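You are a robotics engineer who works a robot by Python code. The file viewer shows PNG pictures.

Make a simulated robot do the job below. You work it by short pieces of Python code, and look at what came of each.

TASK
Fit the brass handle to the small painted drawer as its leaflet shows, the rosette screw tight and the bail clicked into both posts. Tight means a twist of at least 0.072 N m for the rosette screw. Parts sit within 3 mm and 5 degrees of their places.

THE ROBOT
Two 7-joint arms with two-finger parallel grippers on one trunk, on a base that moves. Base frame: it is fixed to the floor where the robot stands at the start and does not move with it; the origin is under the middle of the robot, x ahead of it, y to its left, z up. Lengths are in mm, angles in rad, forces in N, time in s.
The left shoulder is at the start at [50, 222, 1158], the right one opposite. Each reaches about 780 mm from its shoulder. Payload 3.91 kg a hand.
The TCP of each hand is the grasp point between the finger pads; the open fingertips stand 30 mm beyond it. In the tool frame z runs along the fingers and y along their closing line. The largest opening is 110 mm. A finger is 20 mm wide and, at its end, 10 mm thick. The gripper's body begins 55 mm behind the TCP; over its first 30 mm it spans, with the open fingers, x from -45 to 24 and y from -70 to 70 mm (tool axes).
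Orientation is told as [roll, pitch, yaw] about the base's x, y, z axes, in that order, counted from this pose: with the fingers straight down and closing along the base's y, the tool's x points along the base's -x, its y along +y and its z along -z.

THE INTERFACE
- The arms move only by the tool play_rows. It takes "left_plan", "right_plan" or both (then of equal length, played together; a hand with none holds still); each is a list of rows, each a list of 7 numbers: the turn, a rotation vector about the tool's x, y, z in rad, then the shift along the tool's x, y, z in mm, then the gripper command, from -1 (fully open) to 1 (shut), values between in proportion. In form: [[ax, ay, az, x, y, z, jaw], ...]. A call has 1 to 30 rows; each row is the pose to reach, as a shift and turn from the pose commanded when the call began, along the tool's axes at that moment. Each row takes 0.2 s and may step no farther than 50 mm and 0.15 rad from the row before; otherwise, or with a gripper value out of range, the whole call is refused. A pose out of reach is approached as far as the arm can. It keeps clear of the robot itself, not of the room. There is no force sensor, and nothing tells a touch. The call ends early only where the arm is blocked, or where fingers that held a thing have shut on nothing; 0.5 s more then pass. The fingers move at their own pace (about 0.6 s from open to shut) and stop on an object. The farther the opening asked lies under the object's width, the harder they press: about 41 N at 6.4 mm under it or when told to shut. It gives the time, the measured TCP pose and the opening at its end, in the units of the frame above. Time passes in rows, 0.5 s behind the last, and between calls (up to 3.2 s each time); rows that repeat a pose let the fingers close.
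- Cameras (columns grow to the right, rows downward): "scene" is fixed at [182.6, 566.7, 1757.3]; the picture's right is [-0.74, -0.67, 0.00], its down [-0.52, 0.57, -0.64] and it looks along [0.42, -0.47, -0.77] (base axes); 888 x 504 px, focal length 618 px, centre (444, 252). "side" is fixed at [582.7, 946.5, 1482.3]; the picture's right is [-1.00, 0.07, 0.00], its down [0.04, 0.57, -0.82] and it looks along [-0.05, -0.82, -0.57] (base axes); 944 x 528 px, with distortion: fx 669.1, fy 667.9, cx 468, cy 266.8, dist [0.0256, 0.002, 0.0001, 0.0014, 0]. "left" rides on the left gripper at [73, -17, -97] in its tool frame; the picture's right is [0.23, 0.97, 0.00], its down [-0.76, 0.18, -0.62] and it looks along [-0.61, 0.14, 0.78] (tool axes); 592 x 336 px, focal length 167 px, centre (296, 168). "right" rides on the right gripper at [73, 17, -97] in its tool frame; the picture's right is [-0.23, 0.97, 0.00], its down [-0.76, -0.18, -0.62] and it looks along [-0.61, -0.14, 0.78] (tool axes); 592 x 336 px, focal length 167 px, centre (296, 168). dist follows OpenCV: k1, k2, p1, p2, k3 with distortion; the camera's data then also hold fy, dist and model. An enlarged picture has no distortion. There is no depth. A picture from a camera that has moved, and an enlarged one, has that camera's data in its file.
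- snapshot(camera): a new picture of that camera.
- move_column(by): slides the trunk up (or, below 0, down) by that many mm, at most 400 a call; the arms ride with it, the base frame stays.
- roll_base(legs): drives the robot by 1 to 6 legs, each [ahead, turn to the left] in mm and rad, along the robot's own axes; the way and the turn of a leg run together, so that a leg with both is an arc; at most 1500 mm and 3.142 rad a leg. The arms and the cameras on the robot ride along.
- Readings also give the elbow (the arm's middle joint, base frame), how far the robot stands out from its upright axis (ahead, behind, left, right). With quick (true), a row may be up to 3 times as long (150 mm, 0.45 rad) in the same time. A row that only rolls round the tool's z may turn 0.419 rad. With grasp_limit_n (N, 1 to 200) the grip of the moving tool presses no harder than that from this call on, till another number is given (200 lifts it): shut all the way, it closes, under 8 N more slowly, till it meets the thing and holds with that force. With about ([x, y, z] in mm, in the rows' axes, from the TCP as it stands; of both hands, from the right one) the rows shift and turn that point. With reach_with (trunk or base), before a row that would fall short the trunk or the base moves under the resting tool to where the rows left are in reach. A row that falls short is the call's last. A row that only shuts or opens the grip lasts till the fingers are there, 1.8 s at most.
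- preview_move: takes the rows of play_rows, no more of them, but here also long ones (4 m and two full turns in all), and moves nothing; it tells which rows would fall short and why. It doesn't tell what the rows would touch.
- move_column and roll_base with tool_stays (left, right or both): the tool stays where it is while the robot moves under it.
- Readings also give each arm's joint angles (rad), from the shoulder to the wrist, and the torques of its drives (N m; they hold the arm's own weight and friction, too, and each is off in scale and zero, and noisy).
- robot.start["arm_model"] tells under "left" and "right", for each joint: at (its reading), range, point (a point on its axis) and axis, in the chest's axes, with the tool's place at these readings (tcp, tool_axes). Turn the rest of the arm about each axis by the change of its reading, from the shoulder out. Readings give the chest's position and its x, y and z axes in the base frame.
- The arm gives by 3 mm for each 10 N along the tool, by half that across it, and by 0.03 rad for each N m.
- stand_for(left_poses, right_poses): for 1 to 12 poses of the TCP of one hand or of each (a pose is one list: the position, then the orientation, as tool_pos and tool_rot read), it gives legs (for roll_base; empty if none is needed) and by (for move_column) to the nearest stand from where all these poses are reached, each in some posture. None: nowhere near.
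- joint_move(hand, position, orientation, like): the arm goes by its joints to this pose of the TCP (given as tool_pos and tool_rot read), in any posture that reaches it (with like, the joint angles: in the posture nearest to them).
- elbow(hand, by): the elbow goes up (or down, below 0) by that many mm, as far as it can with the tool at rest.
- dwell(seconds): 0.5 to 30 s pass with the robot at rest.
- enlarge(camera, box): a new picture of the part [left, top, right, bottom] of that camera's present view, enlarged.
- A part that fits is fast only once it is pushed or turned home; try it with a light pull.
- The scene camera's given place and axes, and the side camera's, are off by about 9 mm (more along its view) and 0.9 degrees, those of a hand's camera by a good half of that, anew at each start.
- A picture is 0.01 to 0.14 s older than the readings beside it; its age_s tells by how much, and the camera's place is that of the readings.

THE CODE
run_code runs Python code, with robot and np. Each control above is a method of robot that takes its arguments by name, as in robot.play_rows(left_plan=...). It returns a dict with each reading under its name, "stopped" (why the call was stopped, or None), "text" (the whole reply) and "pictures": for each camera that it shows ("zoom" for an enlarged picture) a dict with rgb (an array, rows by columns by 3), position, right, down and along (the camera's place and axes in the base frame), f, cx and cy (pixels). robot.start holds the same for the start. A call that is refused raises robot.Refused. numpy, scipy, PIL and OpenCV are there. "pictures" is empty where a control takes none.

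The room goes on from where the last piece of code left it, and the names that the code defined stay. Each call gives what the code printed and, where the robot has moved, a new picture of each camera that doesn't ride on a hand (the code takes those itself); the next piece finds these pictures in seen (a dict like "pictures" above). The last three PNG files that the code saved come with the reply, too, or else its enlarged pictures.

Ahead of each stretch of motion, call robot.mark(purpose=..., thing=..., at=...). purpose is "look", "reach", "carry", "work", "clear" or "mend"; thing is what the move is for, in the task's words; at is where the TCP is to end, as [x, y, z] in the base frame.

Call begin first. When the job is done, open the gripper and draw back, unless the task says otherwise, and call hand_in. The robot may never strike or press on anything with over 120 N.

Request:
begin()

```text
The code runs in /workdir/runs/start0.
time_s: 0.0
left_tool_pos: [421.8, 363.8, 1127.5]
left_tool_rot: [-0.001, -0.001, 0.002]
left_opening: 109.8
left_joint angles: [-0.482, 2.194, 0.593, 1.639, 2.114, -1.555, 0.391]
left_joint torques: [6.9, 8.57, 3.87, -2.57, 0.01, 0.12, 0.06]
left_elbow: [146.7, 460.5, 1312.6]
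right_tool_pos: [276.1, -31.5, 999.9]
right_tool_rot: [0.0, -0.001, -0.001]
right_opening: 110.0
right_joint angles: [2.569, 0.045, -2.292, 2.211, -0.735, 0.698, -1.785]
right_joint torques: [7.35, 2.99, 2.63, -2.91, 0.0, 0.01, 0.0]
right_elbow: [225.1, -224.1, 1398.9]
trunk travel left (down, up): [-400.0, 83.0]
robot x, y, heading: [-1.9, -1.1, 0.004]
stands out: [467.0, 293.0, 529.0, 294.0]
chest position: [-0.3, 0.8, 1157.7]
chest axes: [[1.0, 0.0, 0.0], [0.0, 1.0, 0.0], [0.0, 0.0, 1.0]]
at 0 s; pictures: scene, side
```

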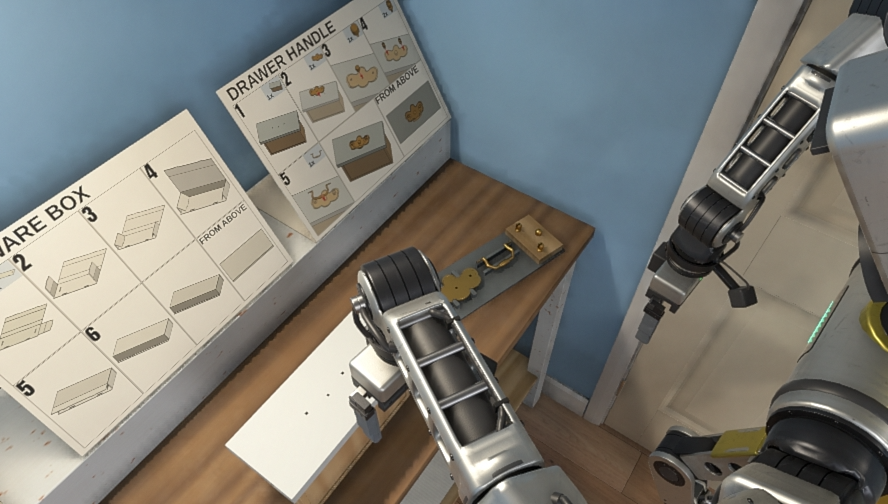

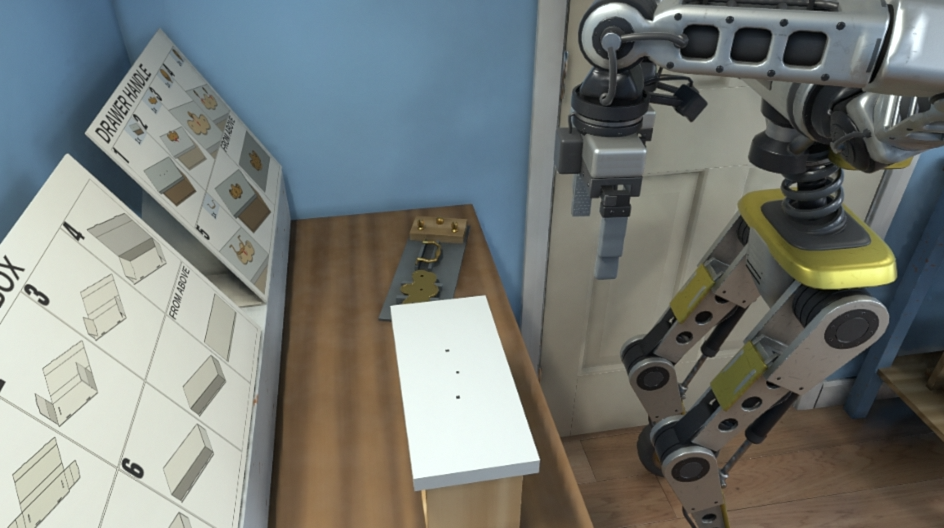

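```python
from PIL import Image
import os
def save(p,name): Image.fromarray(p['rgb']).save(name)
r=robot.enlarge(camera='scene',box=[210,0,460,245]); z=r['pictures']['zoom']; print(z['rgb'].shape, {k:v for k,v in z.items() if k!='rgb'}); save(z,'a.png')
r=robot.enlarge(camera='scene',box=[420,195,580,325]); save(r['pictures']['zoom'],'b.png')
r=robot.enlarge(camera='side',box=[370,200,490,330]); save(r['pictures']['zoom'],'c.png')
print(robot.start.keys()); print(robot.start['arm_model'])
```

```text
(504, 888, 3) {'position': array([ 182.6,  566.7, 1757.3]), 'right': array([-0.7447, -0.6674,  0.    ]), 'down': array([-0.5151,  0.5748, -0.6359]), 'along': array([ 0.4244, -0.4736, -0.7718]), 'f': 1271.0, 'cx': 668.2, 'cy': 518.4, 'age_s': 0.055}
dict_keys(['stopped', 'text', 'time_s', 'left_tool_pos', 'left_tool_rot', 'left_opening', 'left_joint angles', 'left_joint torques', 'left_elbow', 'right_tool_pos', 'right_tool_rot', 'right_opening', 'right_joint angles', 'right_joint torques', 'right_elbow', 'trunk travel left (down, up)', 'robot x, y, heading', 'stands out', 'chest position', 'chest axes', 'pictures', 'arm_model'])
{'left': {'at': [-0.48119, 2.19353, 0.59376, 1.63886, 2.11412, -1.55439, 0.39183], 'range': [[-1.15192, 2.96706], [-0.40143, 2.56563], [-2.56563, 2.56563], [0.03491, 2.51327], [-2.86234, 2.86234], [-2.00713, 2.00713], [-3.00197, 3.00197]], 'point': [[50.0, 157.8, 0.0], [50.0, 222.2, 0.0], [74.1, 294.8, 46.2], [149.2, 457.4, 154.3], [241.1, 438.1, 163.1], [422.2, 363.5, 160.0], [422.2, 363.5, 105.0]], 'axis': [[0.0, -1.0, 0.0], [0.8865, 0.0, -0.4628], [-0.2699, -0.8122, -0.5171], [0.1844, 0.4835, -0.8557], [-0.9245, 0.3809, 0.016], [-0.381, -0.9246, -0.0004], [-0.0005, -0.0002, 1.0]], 'slides': [False, False, False, False, False, False, False], 'tcp':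 [422.3, 363.5, -30.0], 'tool_axes': [[-1.0, -0.0009, -0.0005], [-0.0009, 1.0, 0.0002], [0.0005, 0.0002, -1.0]]}, 'right': {'at': [2.56912, 0.04485, -2.29232, 2.21098, -0.73548, 0.69848, -1.78565], 'range': [[-1.15192, 2.96706], [-0.40143, 2.56563], [-2.56563, 2.56563], [0.03491, 2.51327], [-2.86234, 2.86234], [-2.00713, 2.00713], [-3.00197, 3.00197]], 'point': [[50.0, -157.8, 0.0], [50.0, -222.2, 0.0], [98.3, -226.3, 75.0], [222.5, -220.6, 243.3], [250.7, -154.5, 182.3], [277.4, -31.4, 32.3], [277.4, -31.4, -22.7]], 'axis': [[0.0, -1.0, 0.0], [0.8406, 0.0, -0.5417], [0.5412, -0.0449, 0.8397], [-0.615, 0.6599, 0.4317], [0.1367, 0.6284, -0.7658], [-0.9771, 0.213, 0.0003], [-0.0003, 0.0, -1.0]], 'slides': [False, False, False, False, False, False, False], 'tcp': [277.4, -31.4, -157.7], 'tool_axes': [[-1.0, -0.0003, 0.0003], [-0.0003, 1.0, 0.0], [-0.0003, 0.0, -1.0]]}}
at 0 s; pictures: a.png, b.png, c.png
```

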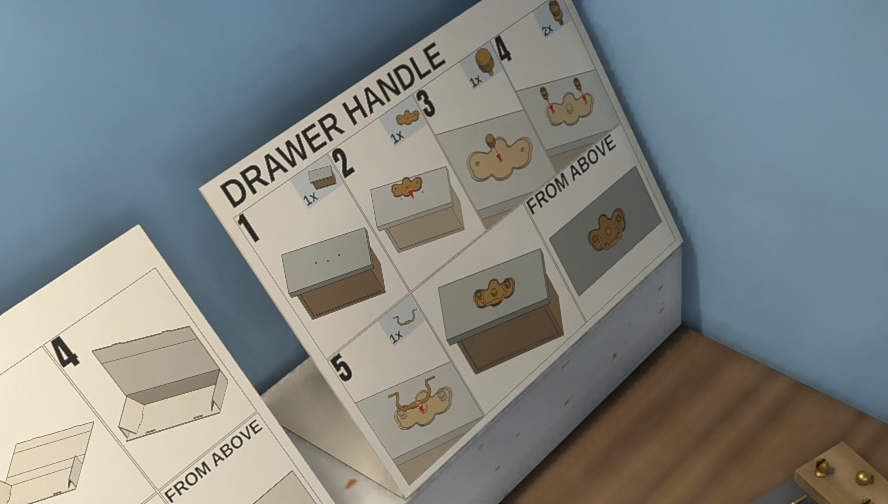

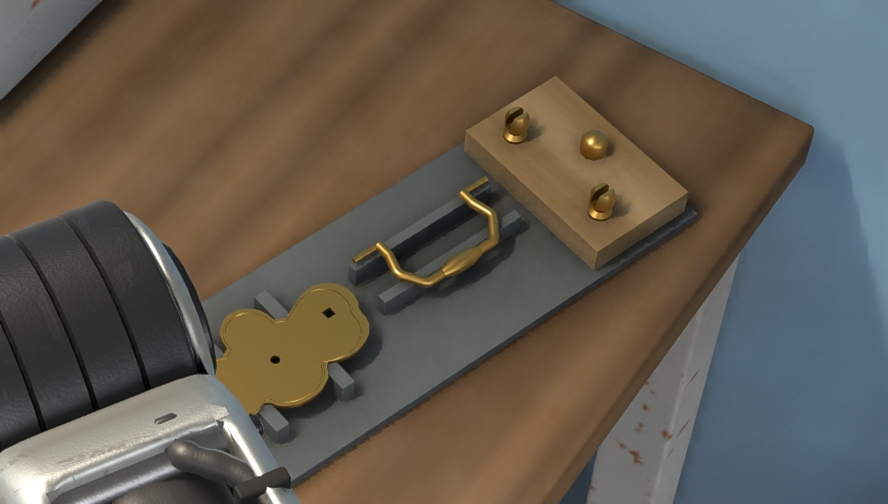

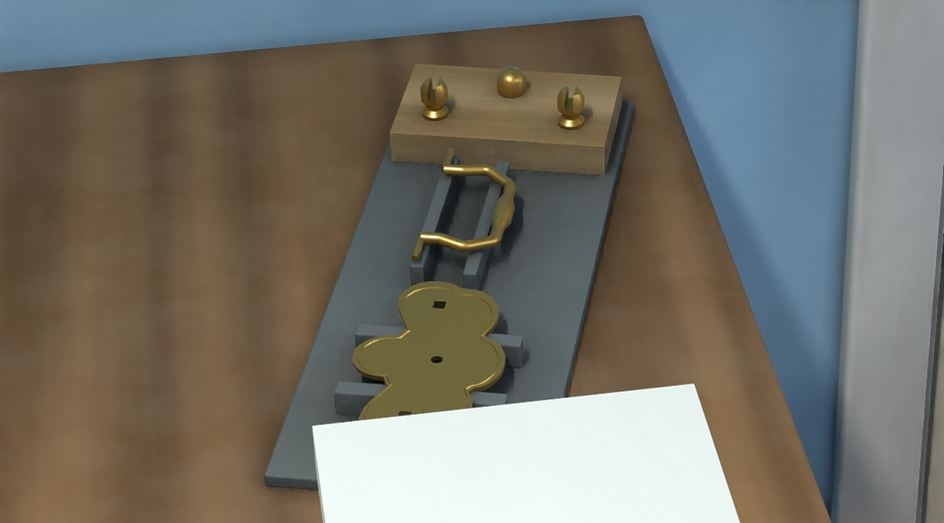

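```python
r=robot.enlarge(camera='scene',box=[290,0,438,84]); save(r['pictures']['zoom'],'a.png')
r=robot.enlarge(camera='scene',box=[250,50,398,134]); save(r['pictures']['zoom'],'b.png')
r=robot.enlarge(camera='scene',box=[315,85,463,169]); save(r['pictures']['zoom'],'c.png')
```

```text
at 0 s; pictures: a.png, b.png, c.png
```

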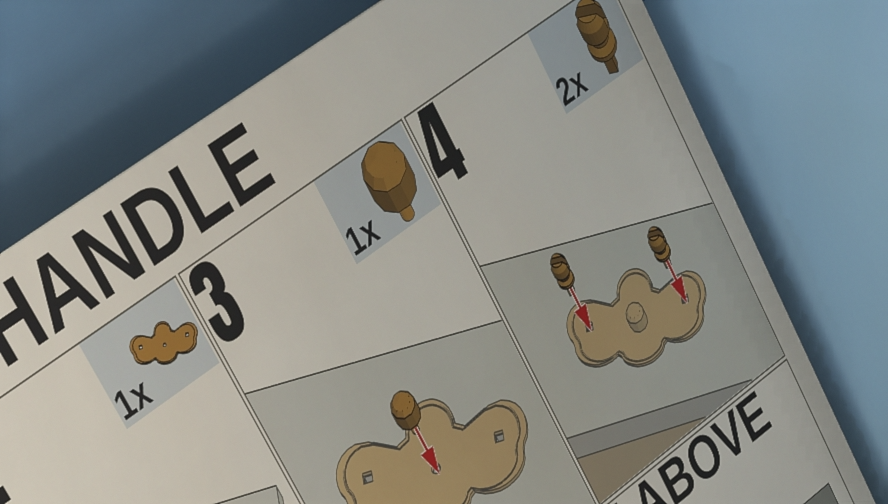

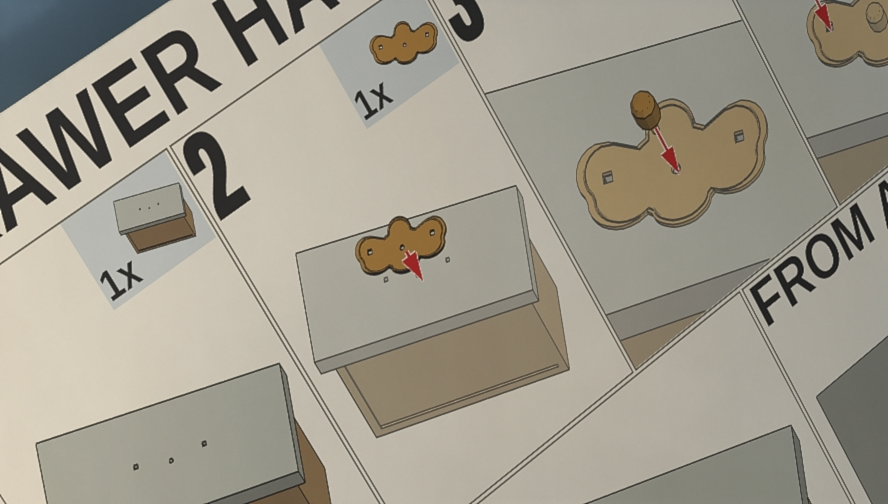

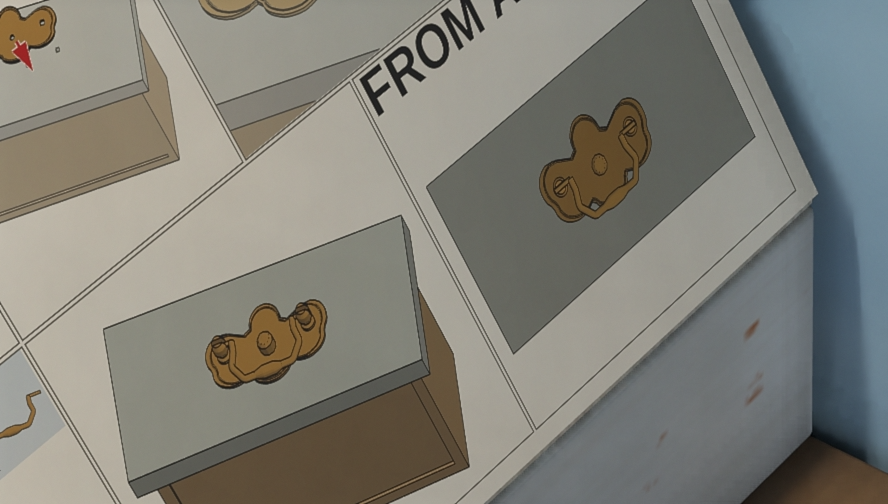

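```python
r=robot.enlarge(camera='scene',box=[255,140,403,224]); save(r['pictures']['zoom'],'a.png')
r=robot.enlarge(camera='side',box=[140,125,297,213]); save(r['pictures']['zoom'],'b.png')
r=robot.enlarge(camera='side',box=[160,190,317,278]); save(r['pictures']['zoom'],'c.png')
```

```text
at 0 s; pictures: a.png, b.png, c.png
```

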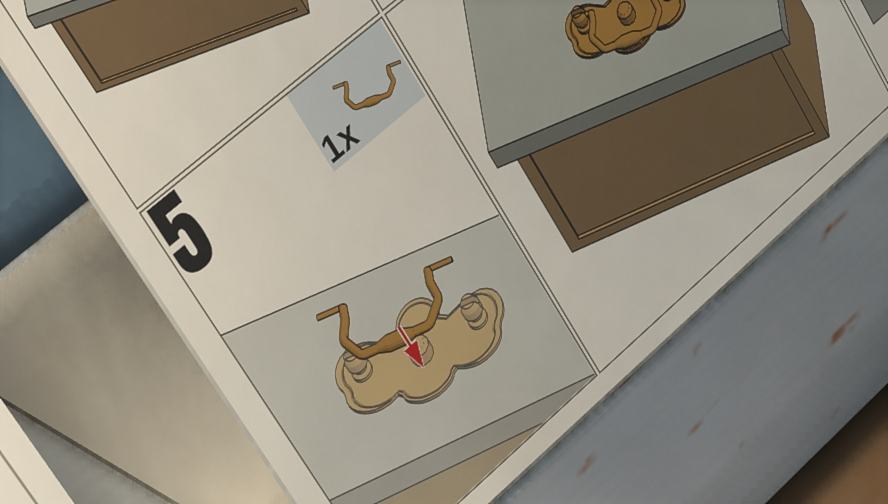

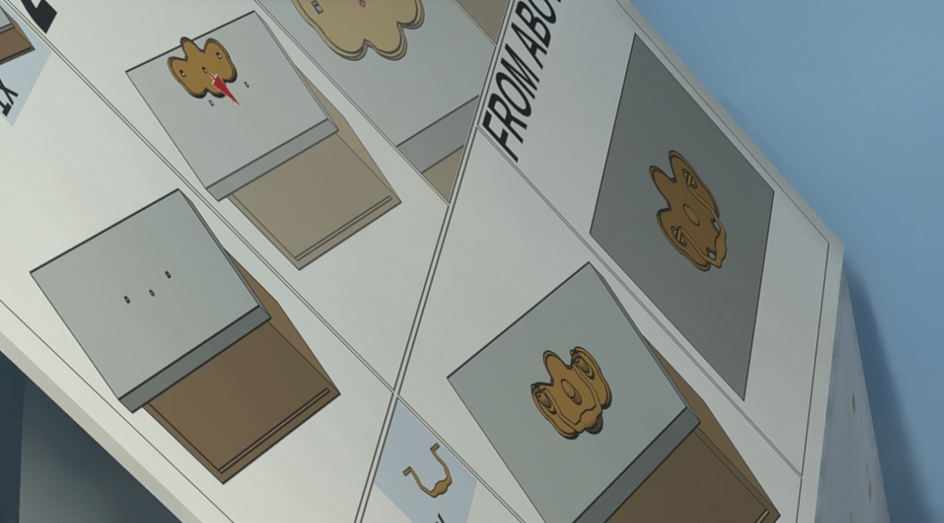

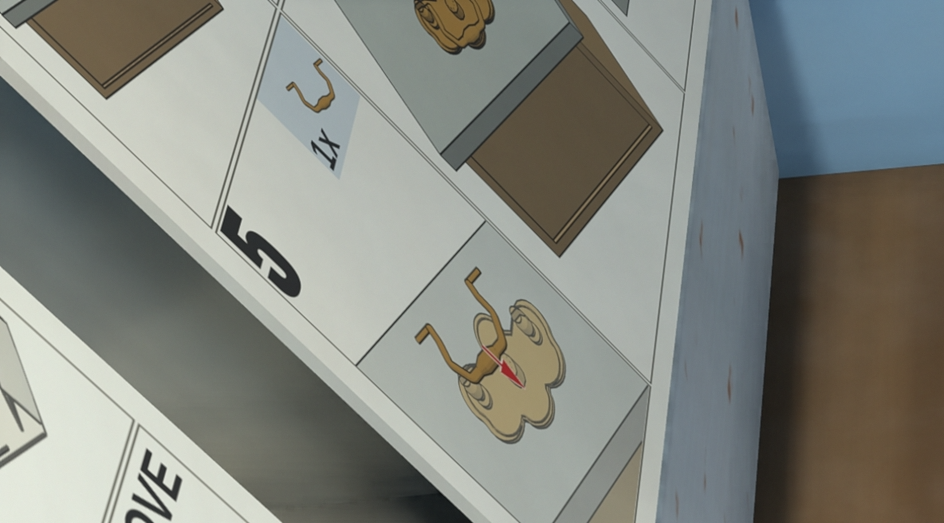

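```python
r=robot.enlarge(camera='scene',box=[210,300,500,504]); save(r['pictures']['zoom'],'a.png')
L=robot.snapshot(camera='left')['pictures']['left']; R=robot.snapshot(camera='right')['pictures']['right']
im=np.vstack([L['rgb'],R['rgb']]); Image.fromarray(im).resize((1184,1344),Image.LANCZOS).save('b.png')
r=robot.enlarge(camera='side',box=[350,280,600,528]); save(r['pictures']['zoom'],'c.png')
print({k:v for k,v in L.items() if k!='rgb'});print({k:v for k,v in R.items() if k!='rgb'})
print({k:v for k,v in robot.start['pictures']['side'].items() if k!='rgb'})
```

```text
{'position': array([ 348.4,  345.4, 1225.6]), 'right': array([-2.270e-01,  9.739e-01, -1.000e-04]), 'down': array([0.7615, 0.1776, 0.6233]), 'along': array([ 0.6072,  0.1414, -0.7819]), 'f': 166.7, 'cx': 296.0, 'cy': 168.0, 'age_s': 0.043}
{'position': array([ 203.7,  -13.6, 1097.7]), 'right': array([ 2.271e-01,  9.739e-01, -5.000e-04]), 'down': array([ 0.7625, -0.1775,  0.6222]), 'along': array([ 0.6058, -0.1416, -0.783 ]), 'f': 166.7, 'cx': 296.0, 'cy': 168.0, 'age_s': 0.032}
{'position': array([ 582.7,  946.5, 1482.3]), 'right': array([-0.9978,  0.0667,  0.    ]), 'down': array([ 0.0383,  0.5737, -0.8181]), 'along': array([-0.0545, -0.8163, -0.575 ]), 'f': 669.1, 'cx': 468.0, 'cy': 266.8, 'fy': 667.9, 'dist': array([0.0256, 0.002 , 0.0001, 0.0014, 0.    ]), 'model': 'radial', 'age_s': 0.087}
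at 0 s; pictures: a.png, b.png, c.png
```

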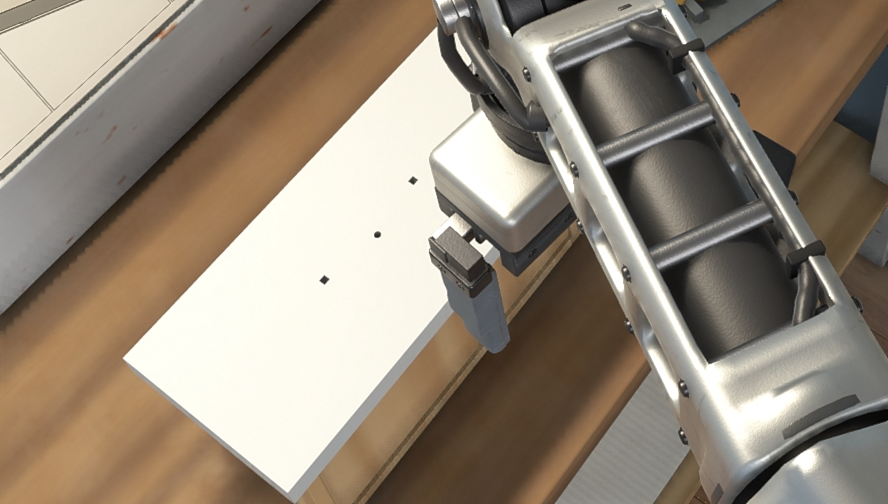

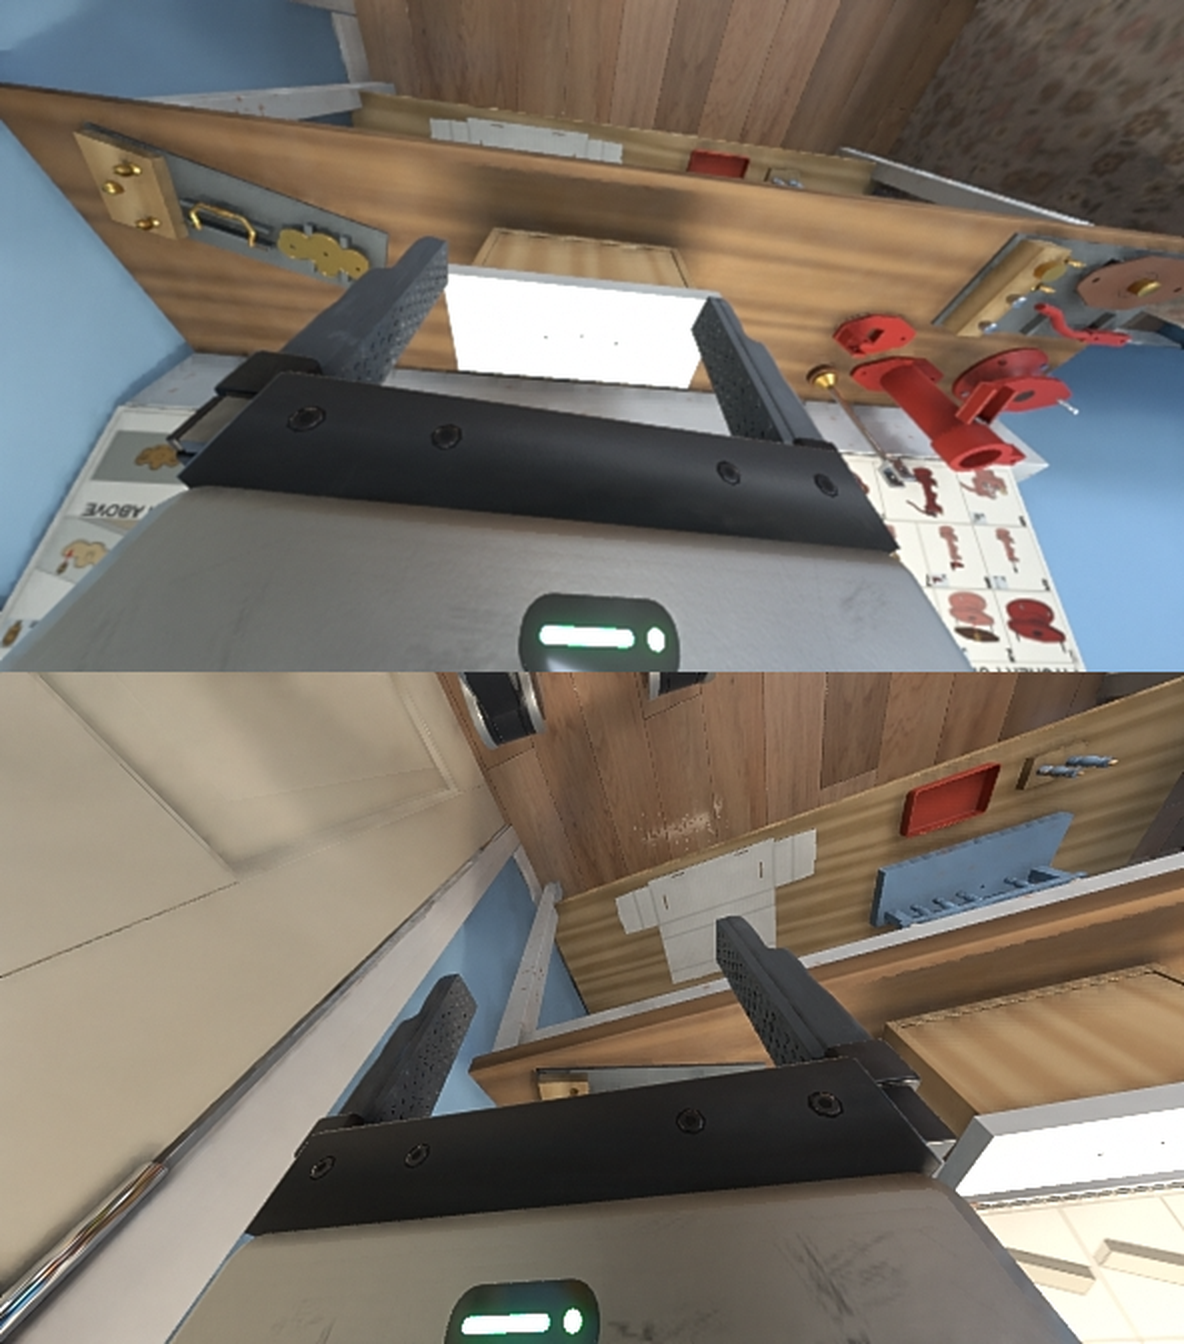

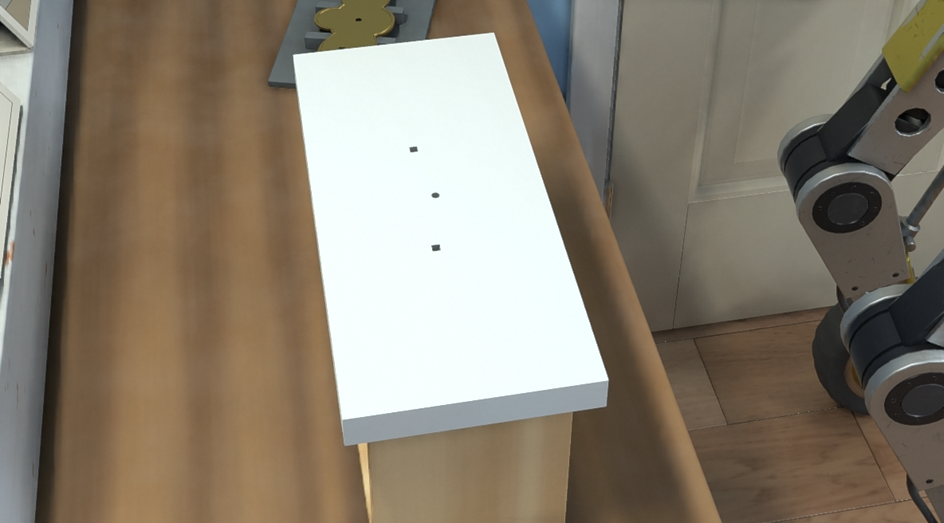

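```python
import cv2, pickle
from scipy.spatial.transform import Rotation as Rot
from scipy.optimize import least_squares
from PIL import ImageDraw
np.set_printoptions(precision=3,suppress=True,linewidth=160)
SZ={'scene':(888,504),'side':(944,528),'left':(592,336),'right':(592,336)}
def zoom(cam,u,v,k=6):
    W,H=SZ[cam]; w,h=W/k,H/k
    l=int(round(min(max(u-w/2,0),W-w))); t=int(round(min(max(v-h/2,0),H-h)))
    r=robot.enlarge(camera=cam,box=[l,t,int(l+round(w)),int(t+round(h))])
    p=r['pictures']['zoom']; p['cam']=cam
    return p
def ray(p,u,v):
    d=np.array(p['right'])*(u-p['cx'])/p['f']+np.array(p['down'])*(v-p['cy'])/p.get('fy',p['f'])+np.array(p['along'])
    return np.array(p['position'],float),d/np.linalg.norm(d)
def proj(p,X):
    d=np.array(X,float)-p['position']
    z=d@p['along']
    return np.stack([p['cx']+p['f']*(d@p['right'])/z,p['cy']+p.get('fy',p['f'])*(d@p['down'])/z],-1)
def tri(rays):
    A=np.zeros((3,3));b=np.zeros(3)
    for o,d in rays:
        M=np.eye(3)-np.outer(d,d);A+=M;b+=M@o
    X=np.linalg.solve(A,b)
    return X,[round(float(np.linalg.norm(np.cross(X-o,d))),2) for o,d in rays]
def onz(p,u,v,z):
    o,d=ray(p,u,v); return o+d*(z-o[2])/d[2]
S0=robot.start['pictures']['scene'];D0=robot.start['pictures']['side']
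pts={'hL':((306,413),(458,397)),'hC':((328,395),(457.5,372)),'hR':((342,373),(447,350)),'c1':((225,444),(413,478)),
'plateC':((469.5,288),(421,289)),'screw':((539,232),(440,220)),'tcorner':((595,228),(472,204))}
for k,(a,b) in pts.items(): print(k,tri([ray(S0,*a),ray(D0,*b)]))
Z={}
Z['s_holes']=zoom('scene',325,393); Z['d_holes']=zoom('side',455,373)
Z['s_plate']=zoom('scene',470,280); Z['d_plate']=zoom('side',425,275)
Z['s_block']=zoom('scene',520,245); Z['d_block']=zoom('side',437,238)
Z['s_c']=zoom('scene',270,465); Z['d_c']=zoom('side',475,470); Z['d_c2']=zoom('side',440,300)
save(Z['s_block'],'a.png');save(Z['d_block'],'b.png');save(Z['d_plate'],'c.png')
print({k:v for k,v in Z['d_block'].items() if k!='rgb'})
```

```text
hL (array([566.993, 421.976, 946.731]), [10.78, 10.78])
hC (array([565.149, 383.05 , 946.59 ]), [10.41, 10.41])
hR (array([575.59 , 346.486, 948.019]), [10.33, 10.33])
c1 (array([616.245, 523.334, 942.935]), [10.43, 10.43])
plateC (array([608.773,  13.886, 789.765]), [9.04, 9.04])
screw (array([ 572.681, -156.299,  829.364]), [13.78, 13.78])
tcorner (array([ 504.527, -262.287,  802.23 ]), [14.81, 14.81])
{'position': array([ 582.7,  946.5, 1482.3]), 'right': array([-0.998,  0.067,  0.   ]), 'down': array([ 0.038,  0.574, -0.818]), 'along': array([-0.054, -0.816, -0.575]), 'f': 3970.4, 'cx': 658.7, 'cy': 432.5, 'age_s': 0.087, 'cam': 'side'}
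at 0 s; pictures: a.png, b.png, c.png
```

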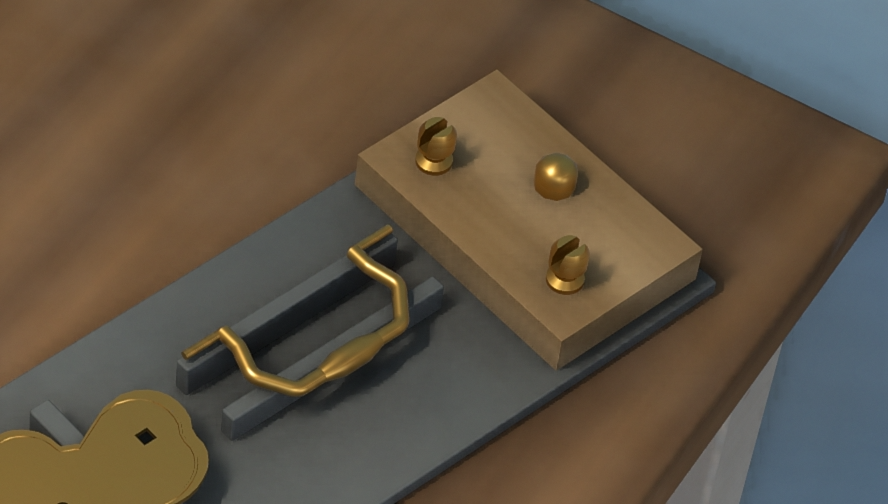

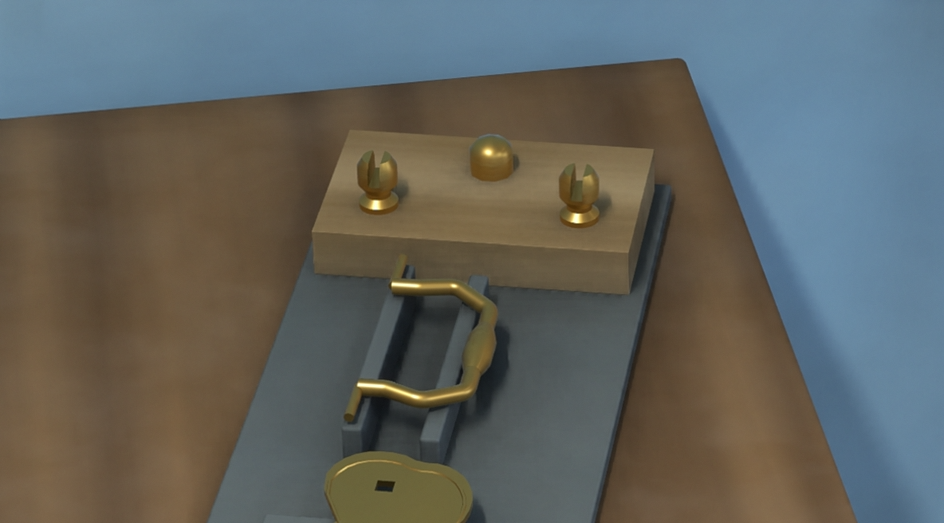

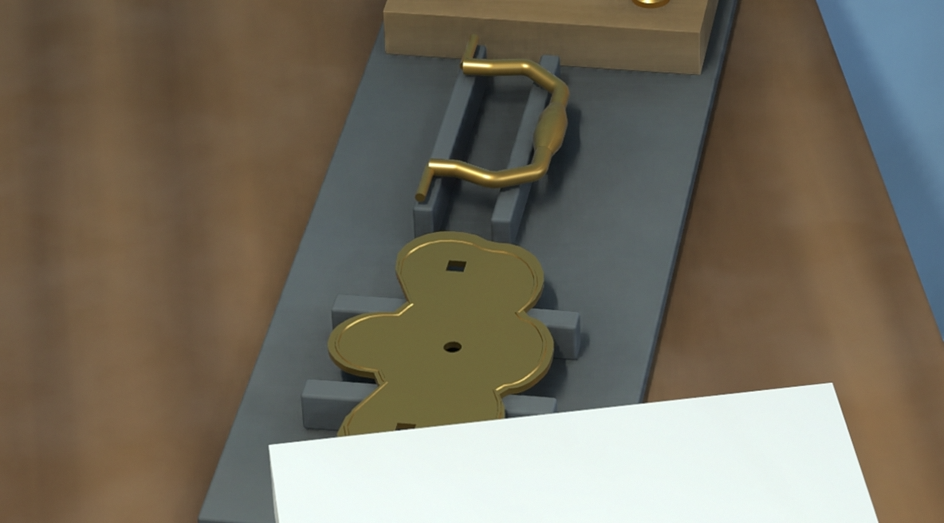

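```python
def blobs(p,thr=None,amin=15,amax=900):
    g=cv2.cvtColor(p['rgb'],cv2.COLOR_RGB2GRAY).astype(float)
    bg=cv2.medianBlur(g.astype(np.uint8),61).astype(float)
    m=(g<bg*0.62).astype(np.uint8)
    n,lab,st,c=cv2.connectedComponentsWithStats(m)
    return [(round(c[i][0]+.5,2),round(c[i][1]+.5,2),int(st[i,4]),int(st[i,2]),int(st[i,3])) for i in range(1,n) if amin<st[i,4]<amax]
for k in ['s_holes','d_holes','s_plate','d_plate']: print(k,blobs(Z[k]))
save(Z['s_c'],'a.png');save(Z['d_c'],'b.png');save(Z['d_c2'],'c.png')
```

```text
s_holes [(np.float64(6.36), np.float64(12.21), 100, 19, 23), (np.float64(33.7), np.float64(5.18), 40, 12, 13), (np.float64(369.43), np.float64(6.88), 69, 19, 19), (np.float64(873.44), np.float64(6.92), 111, 17, 14), (np.float64(788.58), np.float64(35.75), 85, 37, 27), (np.float64(801.01), np.float64(64.14), 77, 21, 14), (np.float64(868.64), np.float64(81.36), 622, 42, 39), (np.float64(599.01), np.float64(95.35), 173, 15, 20), (np.float64(549.05), np.float64(132.61), 281, 24, 21), (np.float64(880.59), np.float64(235.28), 78, 20, 20), (np.float64(462.62), np.float64(264.25), 240, 19, 17), (np.float64(840.17), np.float64(310.13), 43, 9, 9), (np.float64(831.29), np.float64(316.87), 19, 4, 9), (np.float64(617.0), np.float64(349.0), 16, 6, 8), (np.float64(799.59), np.float64(357.47), 266, 47, 21), (np.float64(711.31), np.float64(362.94), 155, 31, 31), (np.float64(882.18), np.float64(356.76), 74, 16, 21), (np.float64(625.9), np.float64(354.55), 20, 6, 7), (np.float64(333.68), np.float64(373.92), 317, 25, 24), (np.float64(7.16), np.float64(389.05), 76, 19, 21), (np.float64(661.88), np.float64(390.06), 16, 7, 8), (np.float64(671.44), np.float64(396.21), 17, 5, 7), (np.float64(783.39), np.float64(480.5), 47, 11, 17)]
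d_holes [(np.float64(429.09), np.float64(128.49), 310, 24, 17), (np.float64(490.47), np.float64(257.52), 270, 23, 15), (np.float64(492.32), np.float64(404.99), 410, 27, 20)]
s_plate [(np.float64(677.5), np.float64(34.33), 155, 29, 21), (np.float64(863.98), np.float64(42.72), 368, 28, 33), (np.float64(692.73), np.float64(48.28), 580, 41, 29), (np.float64(875.29), np.float64(75.9), 148, 40, 29), (np.float64(864.72), np.float64(69.06), 32, 17, 6), (np.float64(129.78), np.float64(75.01), 43, 23, 24), (np.float64(505.57), np.float64(140.93), 197, 35, 22), (np.float64(881.25), np.float64(147.6), 81, 18, 14), (np.float64(340.92), np.float64(219.42), 216, 32, 28), (np.float64(381.32), np.float64(220.4), 51, 13, 12), (np.float64(499.76), np.float64(224.91), 90, 15, 22), (np.float64(445.89), np.float64(226.4), 198, 22, 17), (np.float64(362.59), np.float64(298.72), 156, 15, 13), (np.float64(486.03), np.float64(352.47), 187, 23, 21), (np.float64(194.74), np.float64(389.0), 246, 35, 18), (np.float64(277.96), np.float64(401.64), 118, 12, 19), (np.float64(385.1), np.float64(417.73), 211, 24, 22), (np.float64(229.68), np.float64(419.71), 135, 32, 8), (np.float64(194.8), np.float64(440.19), 54, 8, 17), (np.float64(286.69), np.float64(438.85), 62, 16, 9), (np.float64(858.06), np.float64(446.39), 27, 6, 13), (np.float64(153.14), np.float64(459.73), 267, 60, 28), (np.float64(375.13), np.float64(483.39), 601, 31, 34), (np.float64(116.54), np.float64(474.8), 70, 15, 11), (np.float64(229.09), np.float64(481.22), 538, 75, 17), (np.float64(97.83), np.float64(482.37), 97, 20, 13), (np.float64(293.38), np.float64(498.14), 75, 13, 13)]
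d_plate [(np.float64(714.56), np.float64(32.13), 435, 23, 70), (np.float64(476.65), np.float64(52.05), 40, 7, 12), (np.float64(558.96), np.float64(74.0), 28, 7, 13), (np.float64(520.53), np.float64(74.59), 35, 22, 4), (np.float64(538.42), np.float64(85.03), 51, 16, 12), (np.float64(548.26), np.float64(99.08), 62, 8, 18), (np.float64(531.42), np.float64(155.39), 61, 6, 19), (np.float64(526.16), np.float64(213.2), 383, 25, 63), (np.float64(508.61), np.float64(188.17), 54, 19, 7), (np.float64(489.12), np.float64(203.19), 71, 14, 9), (np.float64(492.4), np.float64(238.4), 21, 6, 6), (np.float64(501.44), np.float64(241.56), 17, 10, 3), (np.float64(456.25), np.float64(266.21), 174, 20, 11), (np.float64(546.85), np.float64(298.98), 385, 25, 28), (np.float64(341.55), np.float64(318.92), 151, 26, 16), (np.float64(582.29), np.float64(346.62), 52, 7, 15), (np.float64(452.63), np.float64(347.09), 144, 18, 11), (np.float64(356.7), np.float64(375.76), 467, 44, 25), (np.float64(337.03), np.float64(419.24), 318, 54, 30), (np.float64(510.24), np.float64(415.07), 46, 18, 8), (np.float64(404.57), np.float64(426.51), 88, 19, 7)]
at 0 s; pictures: a.png, b.png, c.png
```

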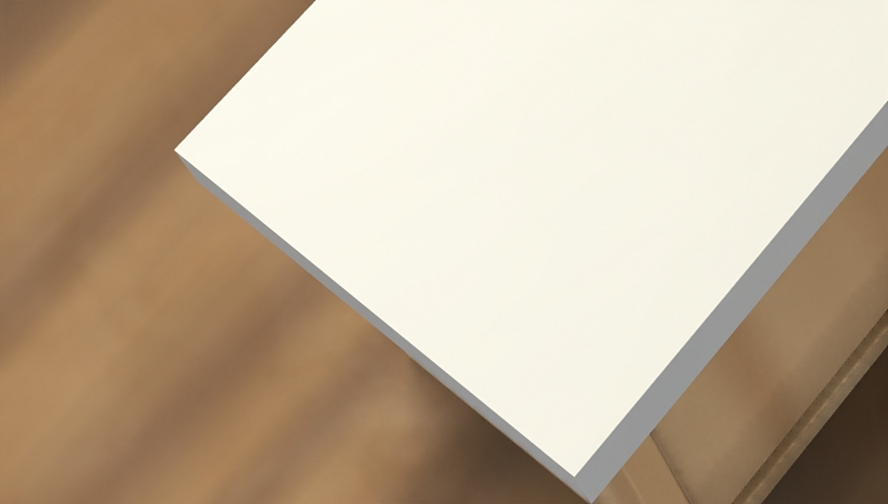

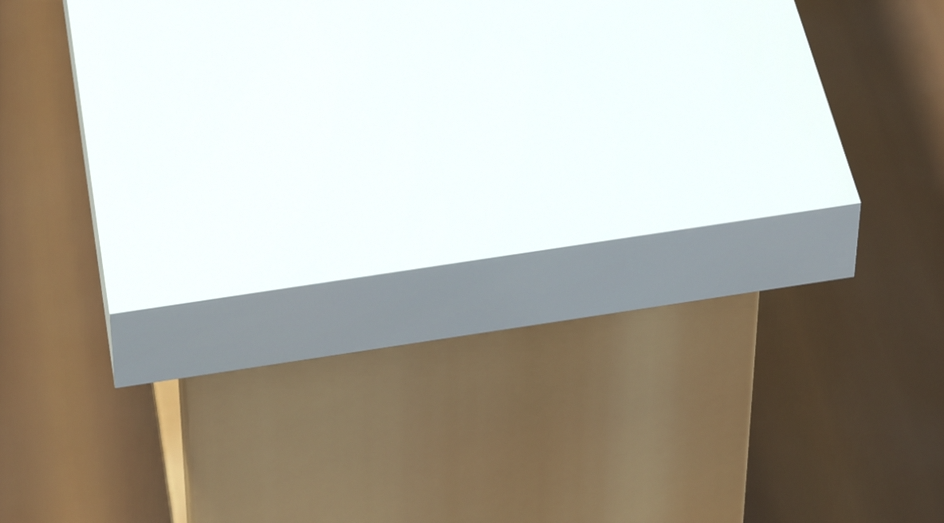

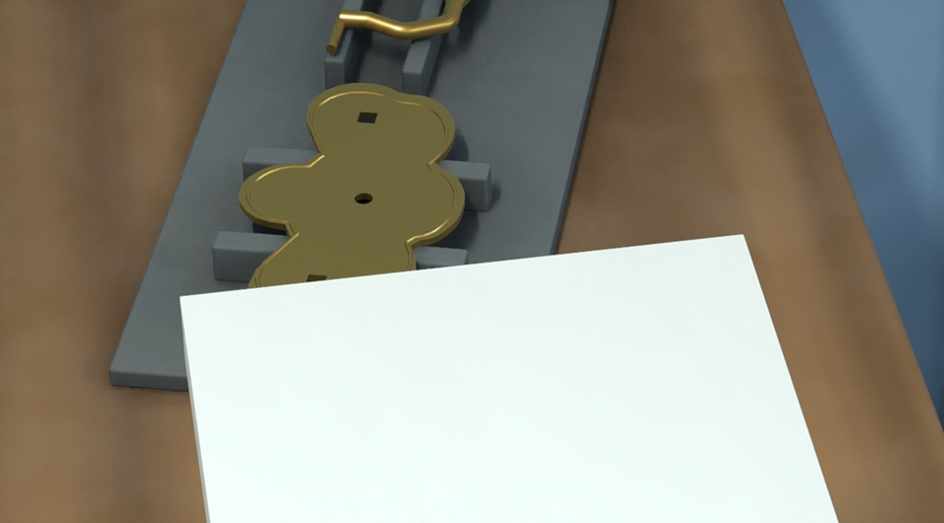

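```python
Z['s_lf']=zoom('scene',370,415); Z['d_lf']=zoom('side',600,245); Z['s_rf']=zoom('scene',655,315)
save(Z['s_lf'],'a.png');save(Z['d_lf'],'b.png');save(Z['s_rf'],'c.png')
```

```text
at 0 s; pictures: a.png, b.png, c.png
```

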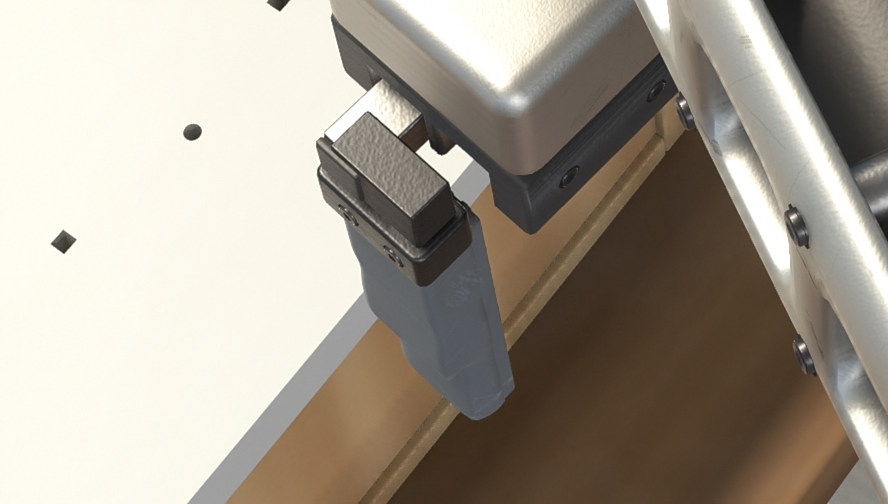

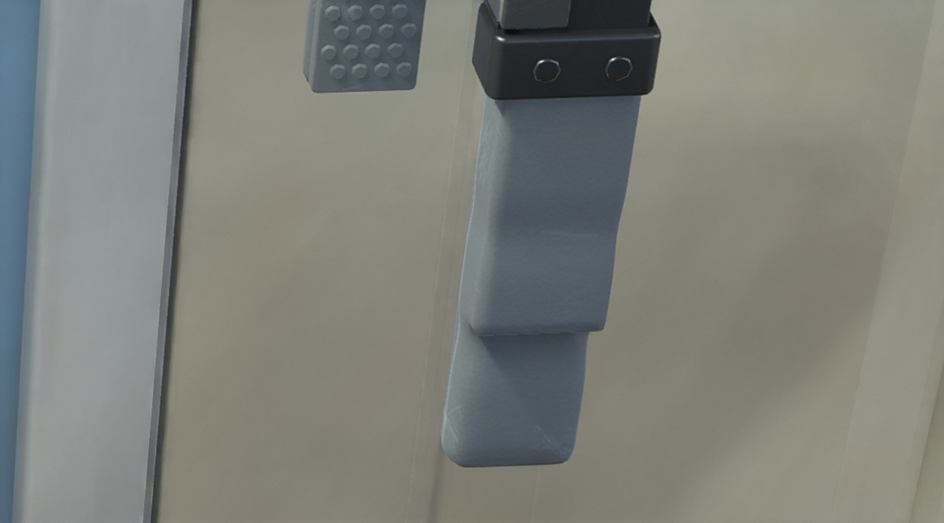

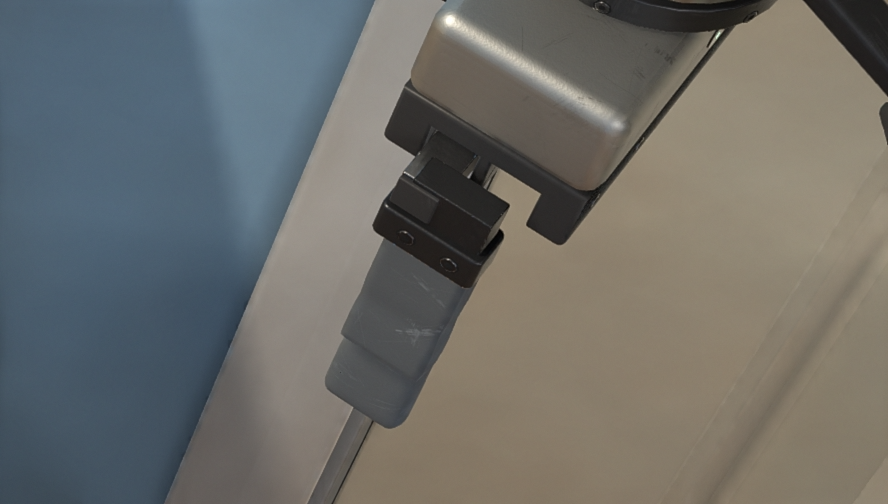

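```python
Z['l_block']=zoom('left',85,100,4); Z['l_plate']=zoom('left',170,128,5); Z['l_dr']=zoom('left',292,160,4)
save(Z['l_block'],'a.png');save(Z['l_plate'],'b.png');save(Z['l_dr'],'c.png')
print(blobs(Z['l_dr'],amin=5))
```

```text
[(np.float64(99.91), np.float64(6.53), 29, 11, 16), (np.float64(182.5), np.float64(0.5), 15, 15, 1), (np.float64(198.77), np.float64(1.32), 22, 9, 3), (np.float64(286.74), np.float64(1.18), 50, 27, 3), (np.float64(469.54), np.float64(21.0), 52, 21, 4), (np.float64(487.21), np.float64(69.46), 248, 36, 75), (np.float64(76.29), np.float64(45.96), 24, 9, 15), (np.float64(91.5), np.float64(59.94), 9, 5, 5), (np.float64(67.21), np.float64(58.64), 7, 6, 2), (np.float64(543.49), np.float64(134.37), 285, 30, 35), (np.float64(563.25), np.float64(125.32), 28, 9, 5), (np.float64(514.44), np.float64(187.3), 173, 12, 46), (np.float64(291.5), np.float64(200.41), 32, 7, 6), (np.float64(219.13), np.float64(202.89), 46, 8, 6), (np.float64(360.17), np.float64(215.24), 43, 9, 6), (np.float64(3.0), np.float64(315.5), 6, 6, 1), (np.float64(127.53), np.float64(334.57), 58, 28, 4)]
at 0 s; pictures: a.png, b.png, c.png
```

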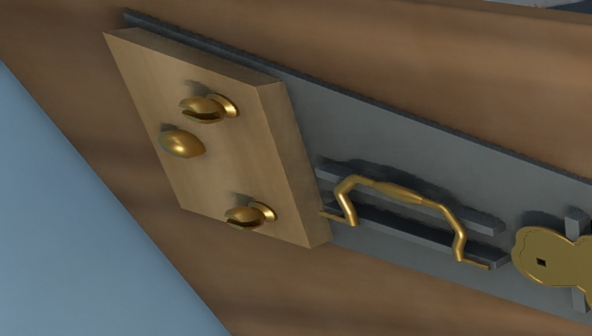

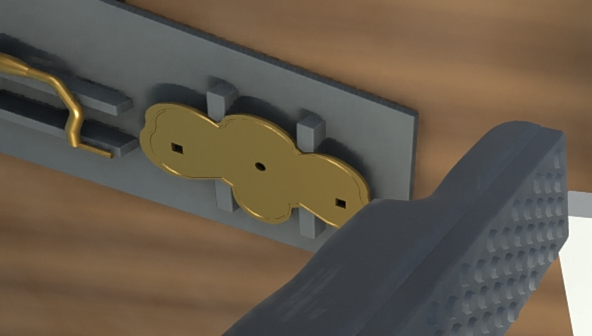

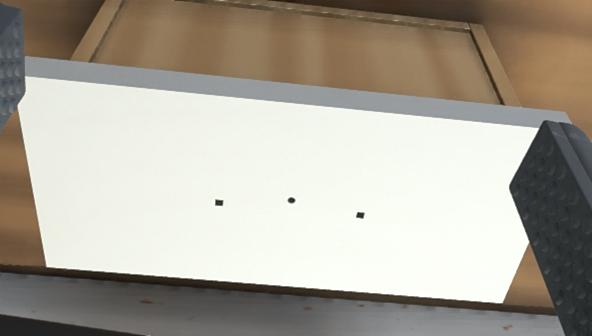

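```python
Z['r_dr']=zoom('right',530,232,4); Z['r_f']=zoom('right',296,150,2.5); Z['l_f']=zoom('left',290,150,3)
def up(p,name,k=1.6):
    im=Image.fromarray(p['rgb']); im.resize((int(im.width*k),int(im.height*k)),Image.LANCZOS).save(name)
up(Z['r_dr'],'a.png',2);up(Z['r_f'],'b.png',2);up(Z['l_f'],'c.png',2)
def blobs(p,amin=15,amax=900,t=0.62):
    g=cv2.cvtColor(p['rgb'],cv2.COLOR_RGB2GRAY).astype(float)
    bg=cv2.medianBlur(g.astype(np.uint8),61).astype(float)
    m=(g<bg*t).astype(np.uint8)
    n,lab,st,c=cv2.connectedComponentsWithStats(m)
    return [(round(float(c[i][0]+.5),1),round(float(c[i][1]+.5),1),int(st[i,4]),int(st[i,2]),int(st[i,3])) for i in range(1,n) if amin<st[i,4]<amax and st[i,4]>0.45*st[i,2]*st[i,3]]
print(blobs(Z['r_dr'],5));print(blobs(Z['l_plate'],20))
```

```text
[(51.8, 52.8, 18, 9, 3), (11.6, 66.0, 168, 25, 12), (374.0, 95.0, 6, 6, 2), (548.3, 182.7, 37, 14, 5), (83.6, 212.4, 70, 8, 12), (44.0, 239.5, 6, 6, 1), (13.9, 242.1, 14, 11, 2), (25.8, 241.4, 15, 11, 3), (3.5, 243.5, 7, 7, 1), (584.1, 263.2, 11, 8, 2), (577.5, 285.5, 7, 7, 1), (587.0, 284.5, 6, 6, 1), (559.0, 287.5, 6, 6, 1), (568.5, 286.5, 7, 7, 1), (541.0, 289.5, 6, 6, 1), (523.0, 291.5, 6, 6, 1), (532.0, 290.5, 6, 6, 1), (504.5, 293.5, 7, 7, 1), (514.0, 292.5, 6, 6, 1), (486.0, 295.5, 6, 6, 1), (495.5, 294.5, 7, 7, 1), (468.0, 297.5, 6, 6, 1), (477.0, 296.5, 6, 6, 1), (450.0, 299.5, 6, 6, 1), (459.0, 298.5, 6, 6, 1), (431.5, 301.5, 7, 7, 1), (440.5, 300.5, 7, 7, 1), (413.0, 303.5, 6, 6, 1), (422.5, 302.5, 7, 7, 1), (395.0, 305.5, 6, 6, 1), (404.0, 304.5, 6, 6, 1), (376.5, 307.5, 7, 7, 1), (386.0, 306.5, 6, 6, 1), (358.5, 309.5, 7, 7, 1), (367.5, 308.5, 7, 7, 1), (349.5, 310.5, 7, 7, 1), (322.0, 313.5, 6, 6, 1), (331.0, 312.5, 6, 6, 1), (303.5, 315.5, 7, 7, 1), (312.5, 314.5, 7, 7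, 1), (285.0, 317.5, 6, 6, 1), (294.5, 316.5, 7, 7, 1), (267.0, 319.5, 6, 6, 1), (276.0, 318.5, 6, 6, 1), (249.0, 321.5, 6, 6, 1), (258.0, 320.5, 6, 6, 1), (230.5, 323.5, 7, 7, 1), (239.5, 322.5, 7, 7, 1), (212.0, 325.5, 6, 6, 1), (221.0, 324.5, 6, 6, 1), (203.0, 326.5, 6, 6, 1)]
[(415.0, 140.8, 58, 4, 24), (177.4, 148.4, 85, 12, 11), (260.4, 166.8, 62, 11, 9), (340.9, 203.5, 72, 10, 10), (294.4, 210.7, 30, 7, 6)]
at 0 s; pictures: a.png, b.png, c.png
```

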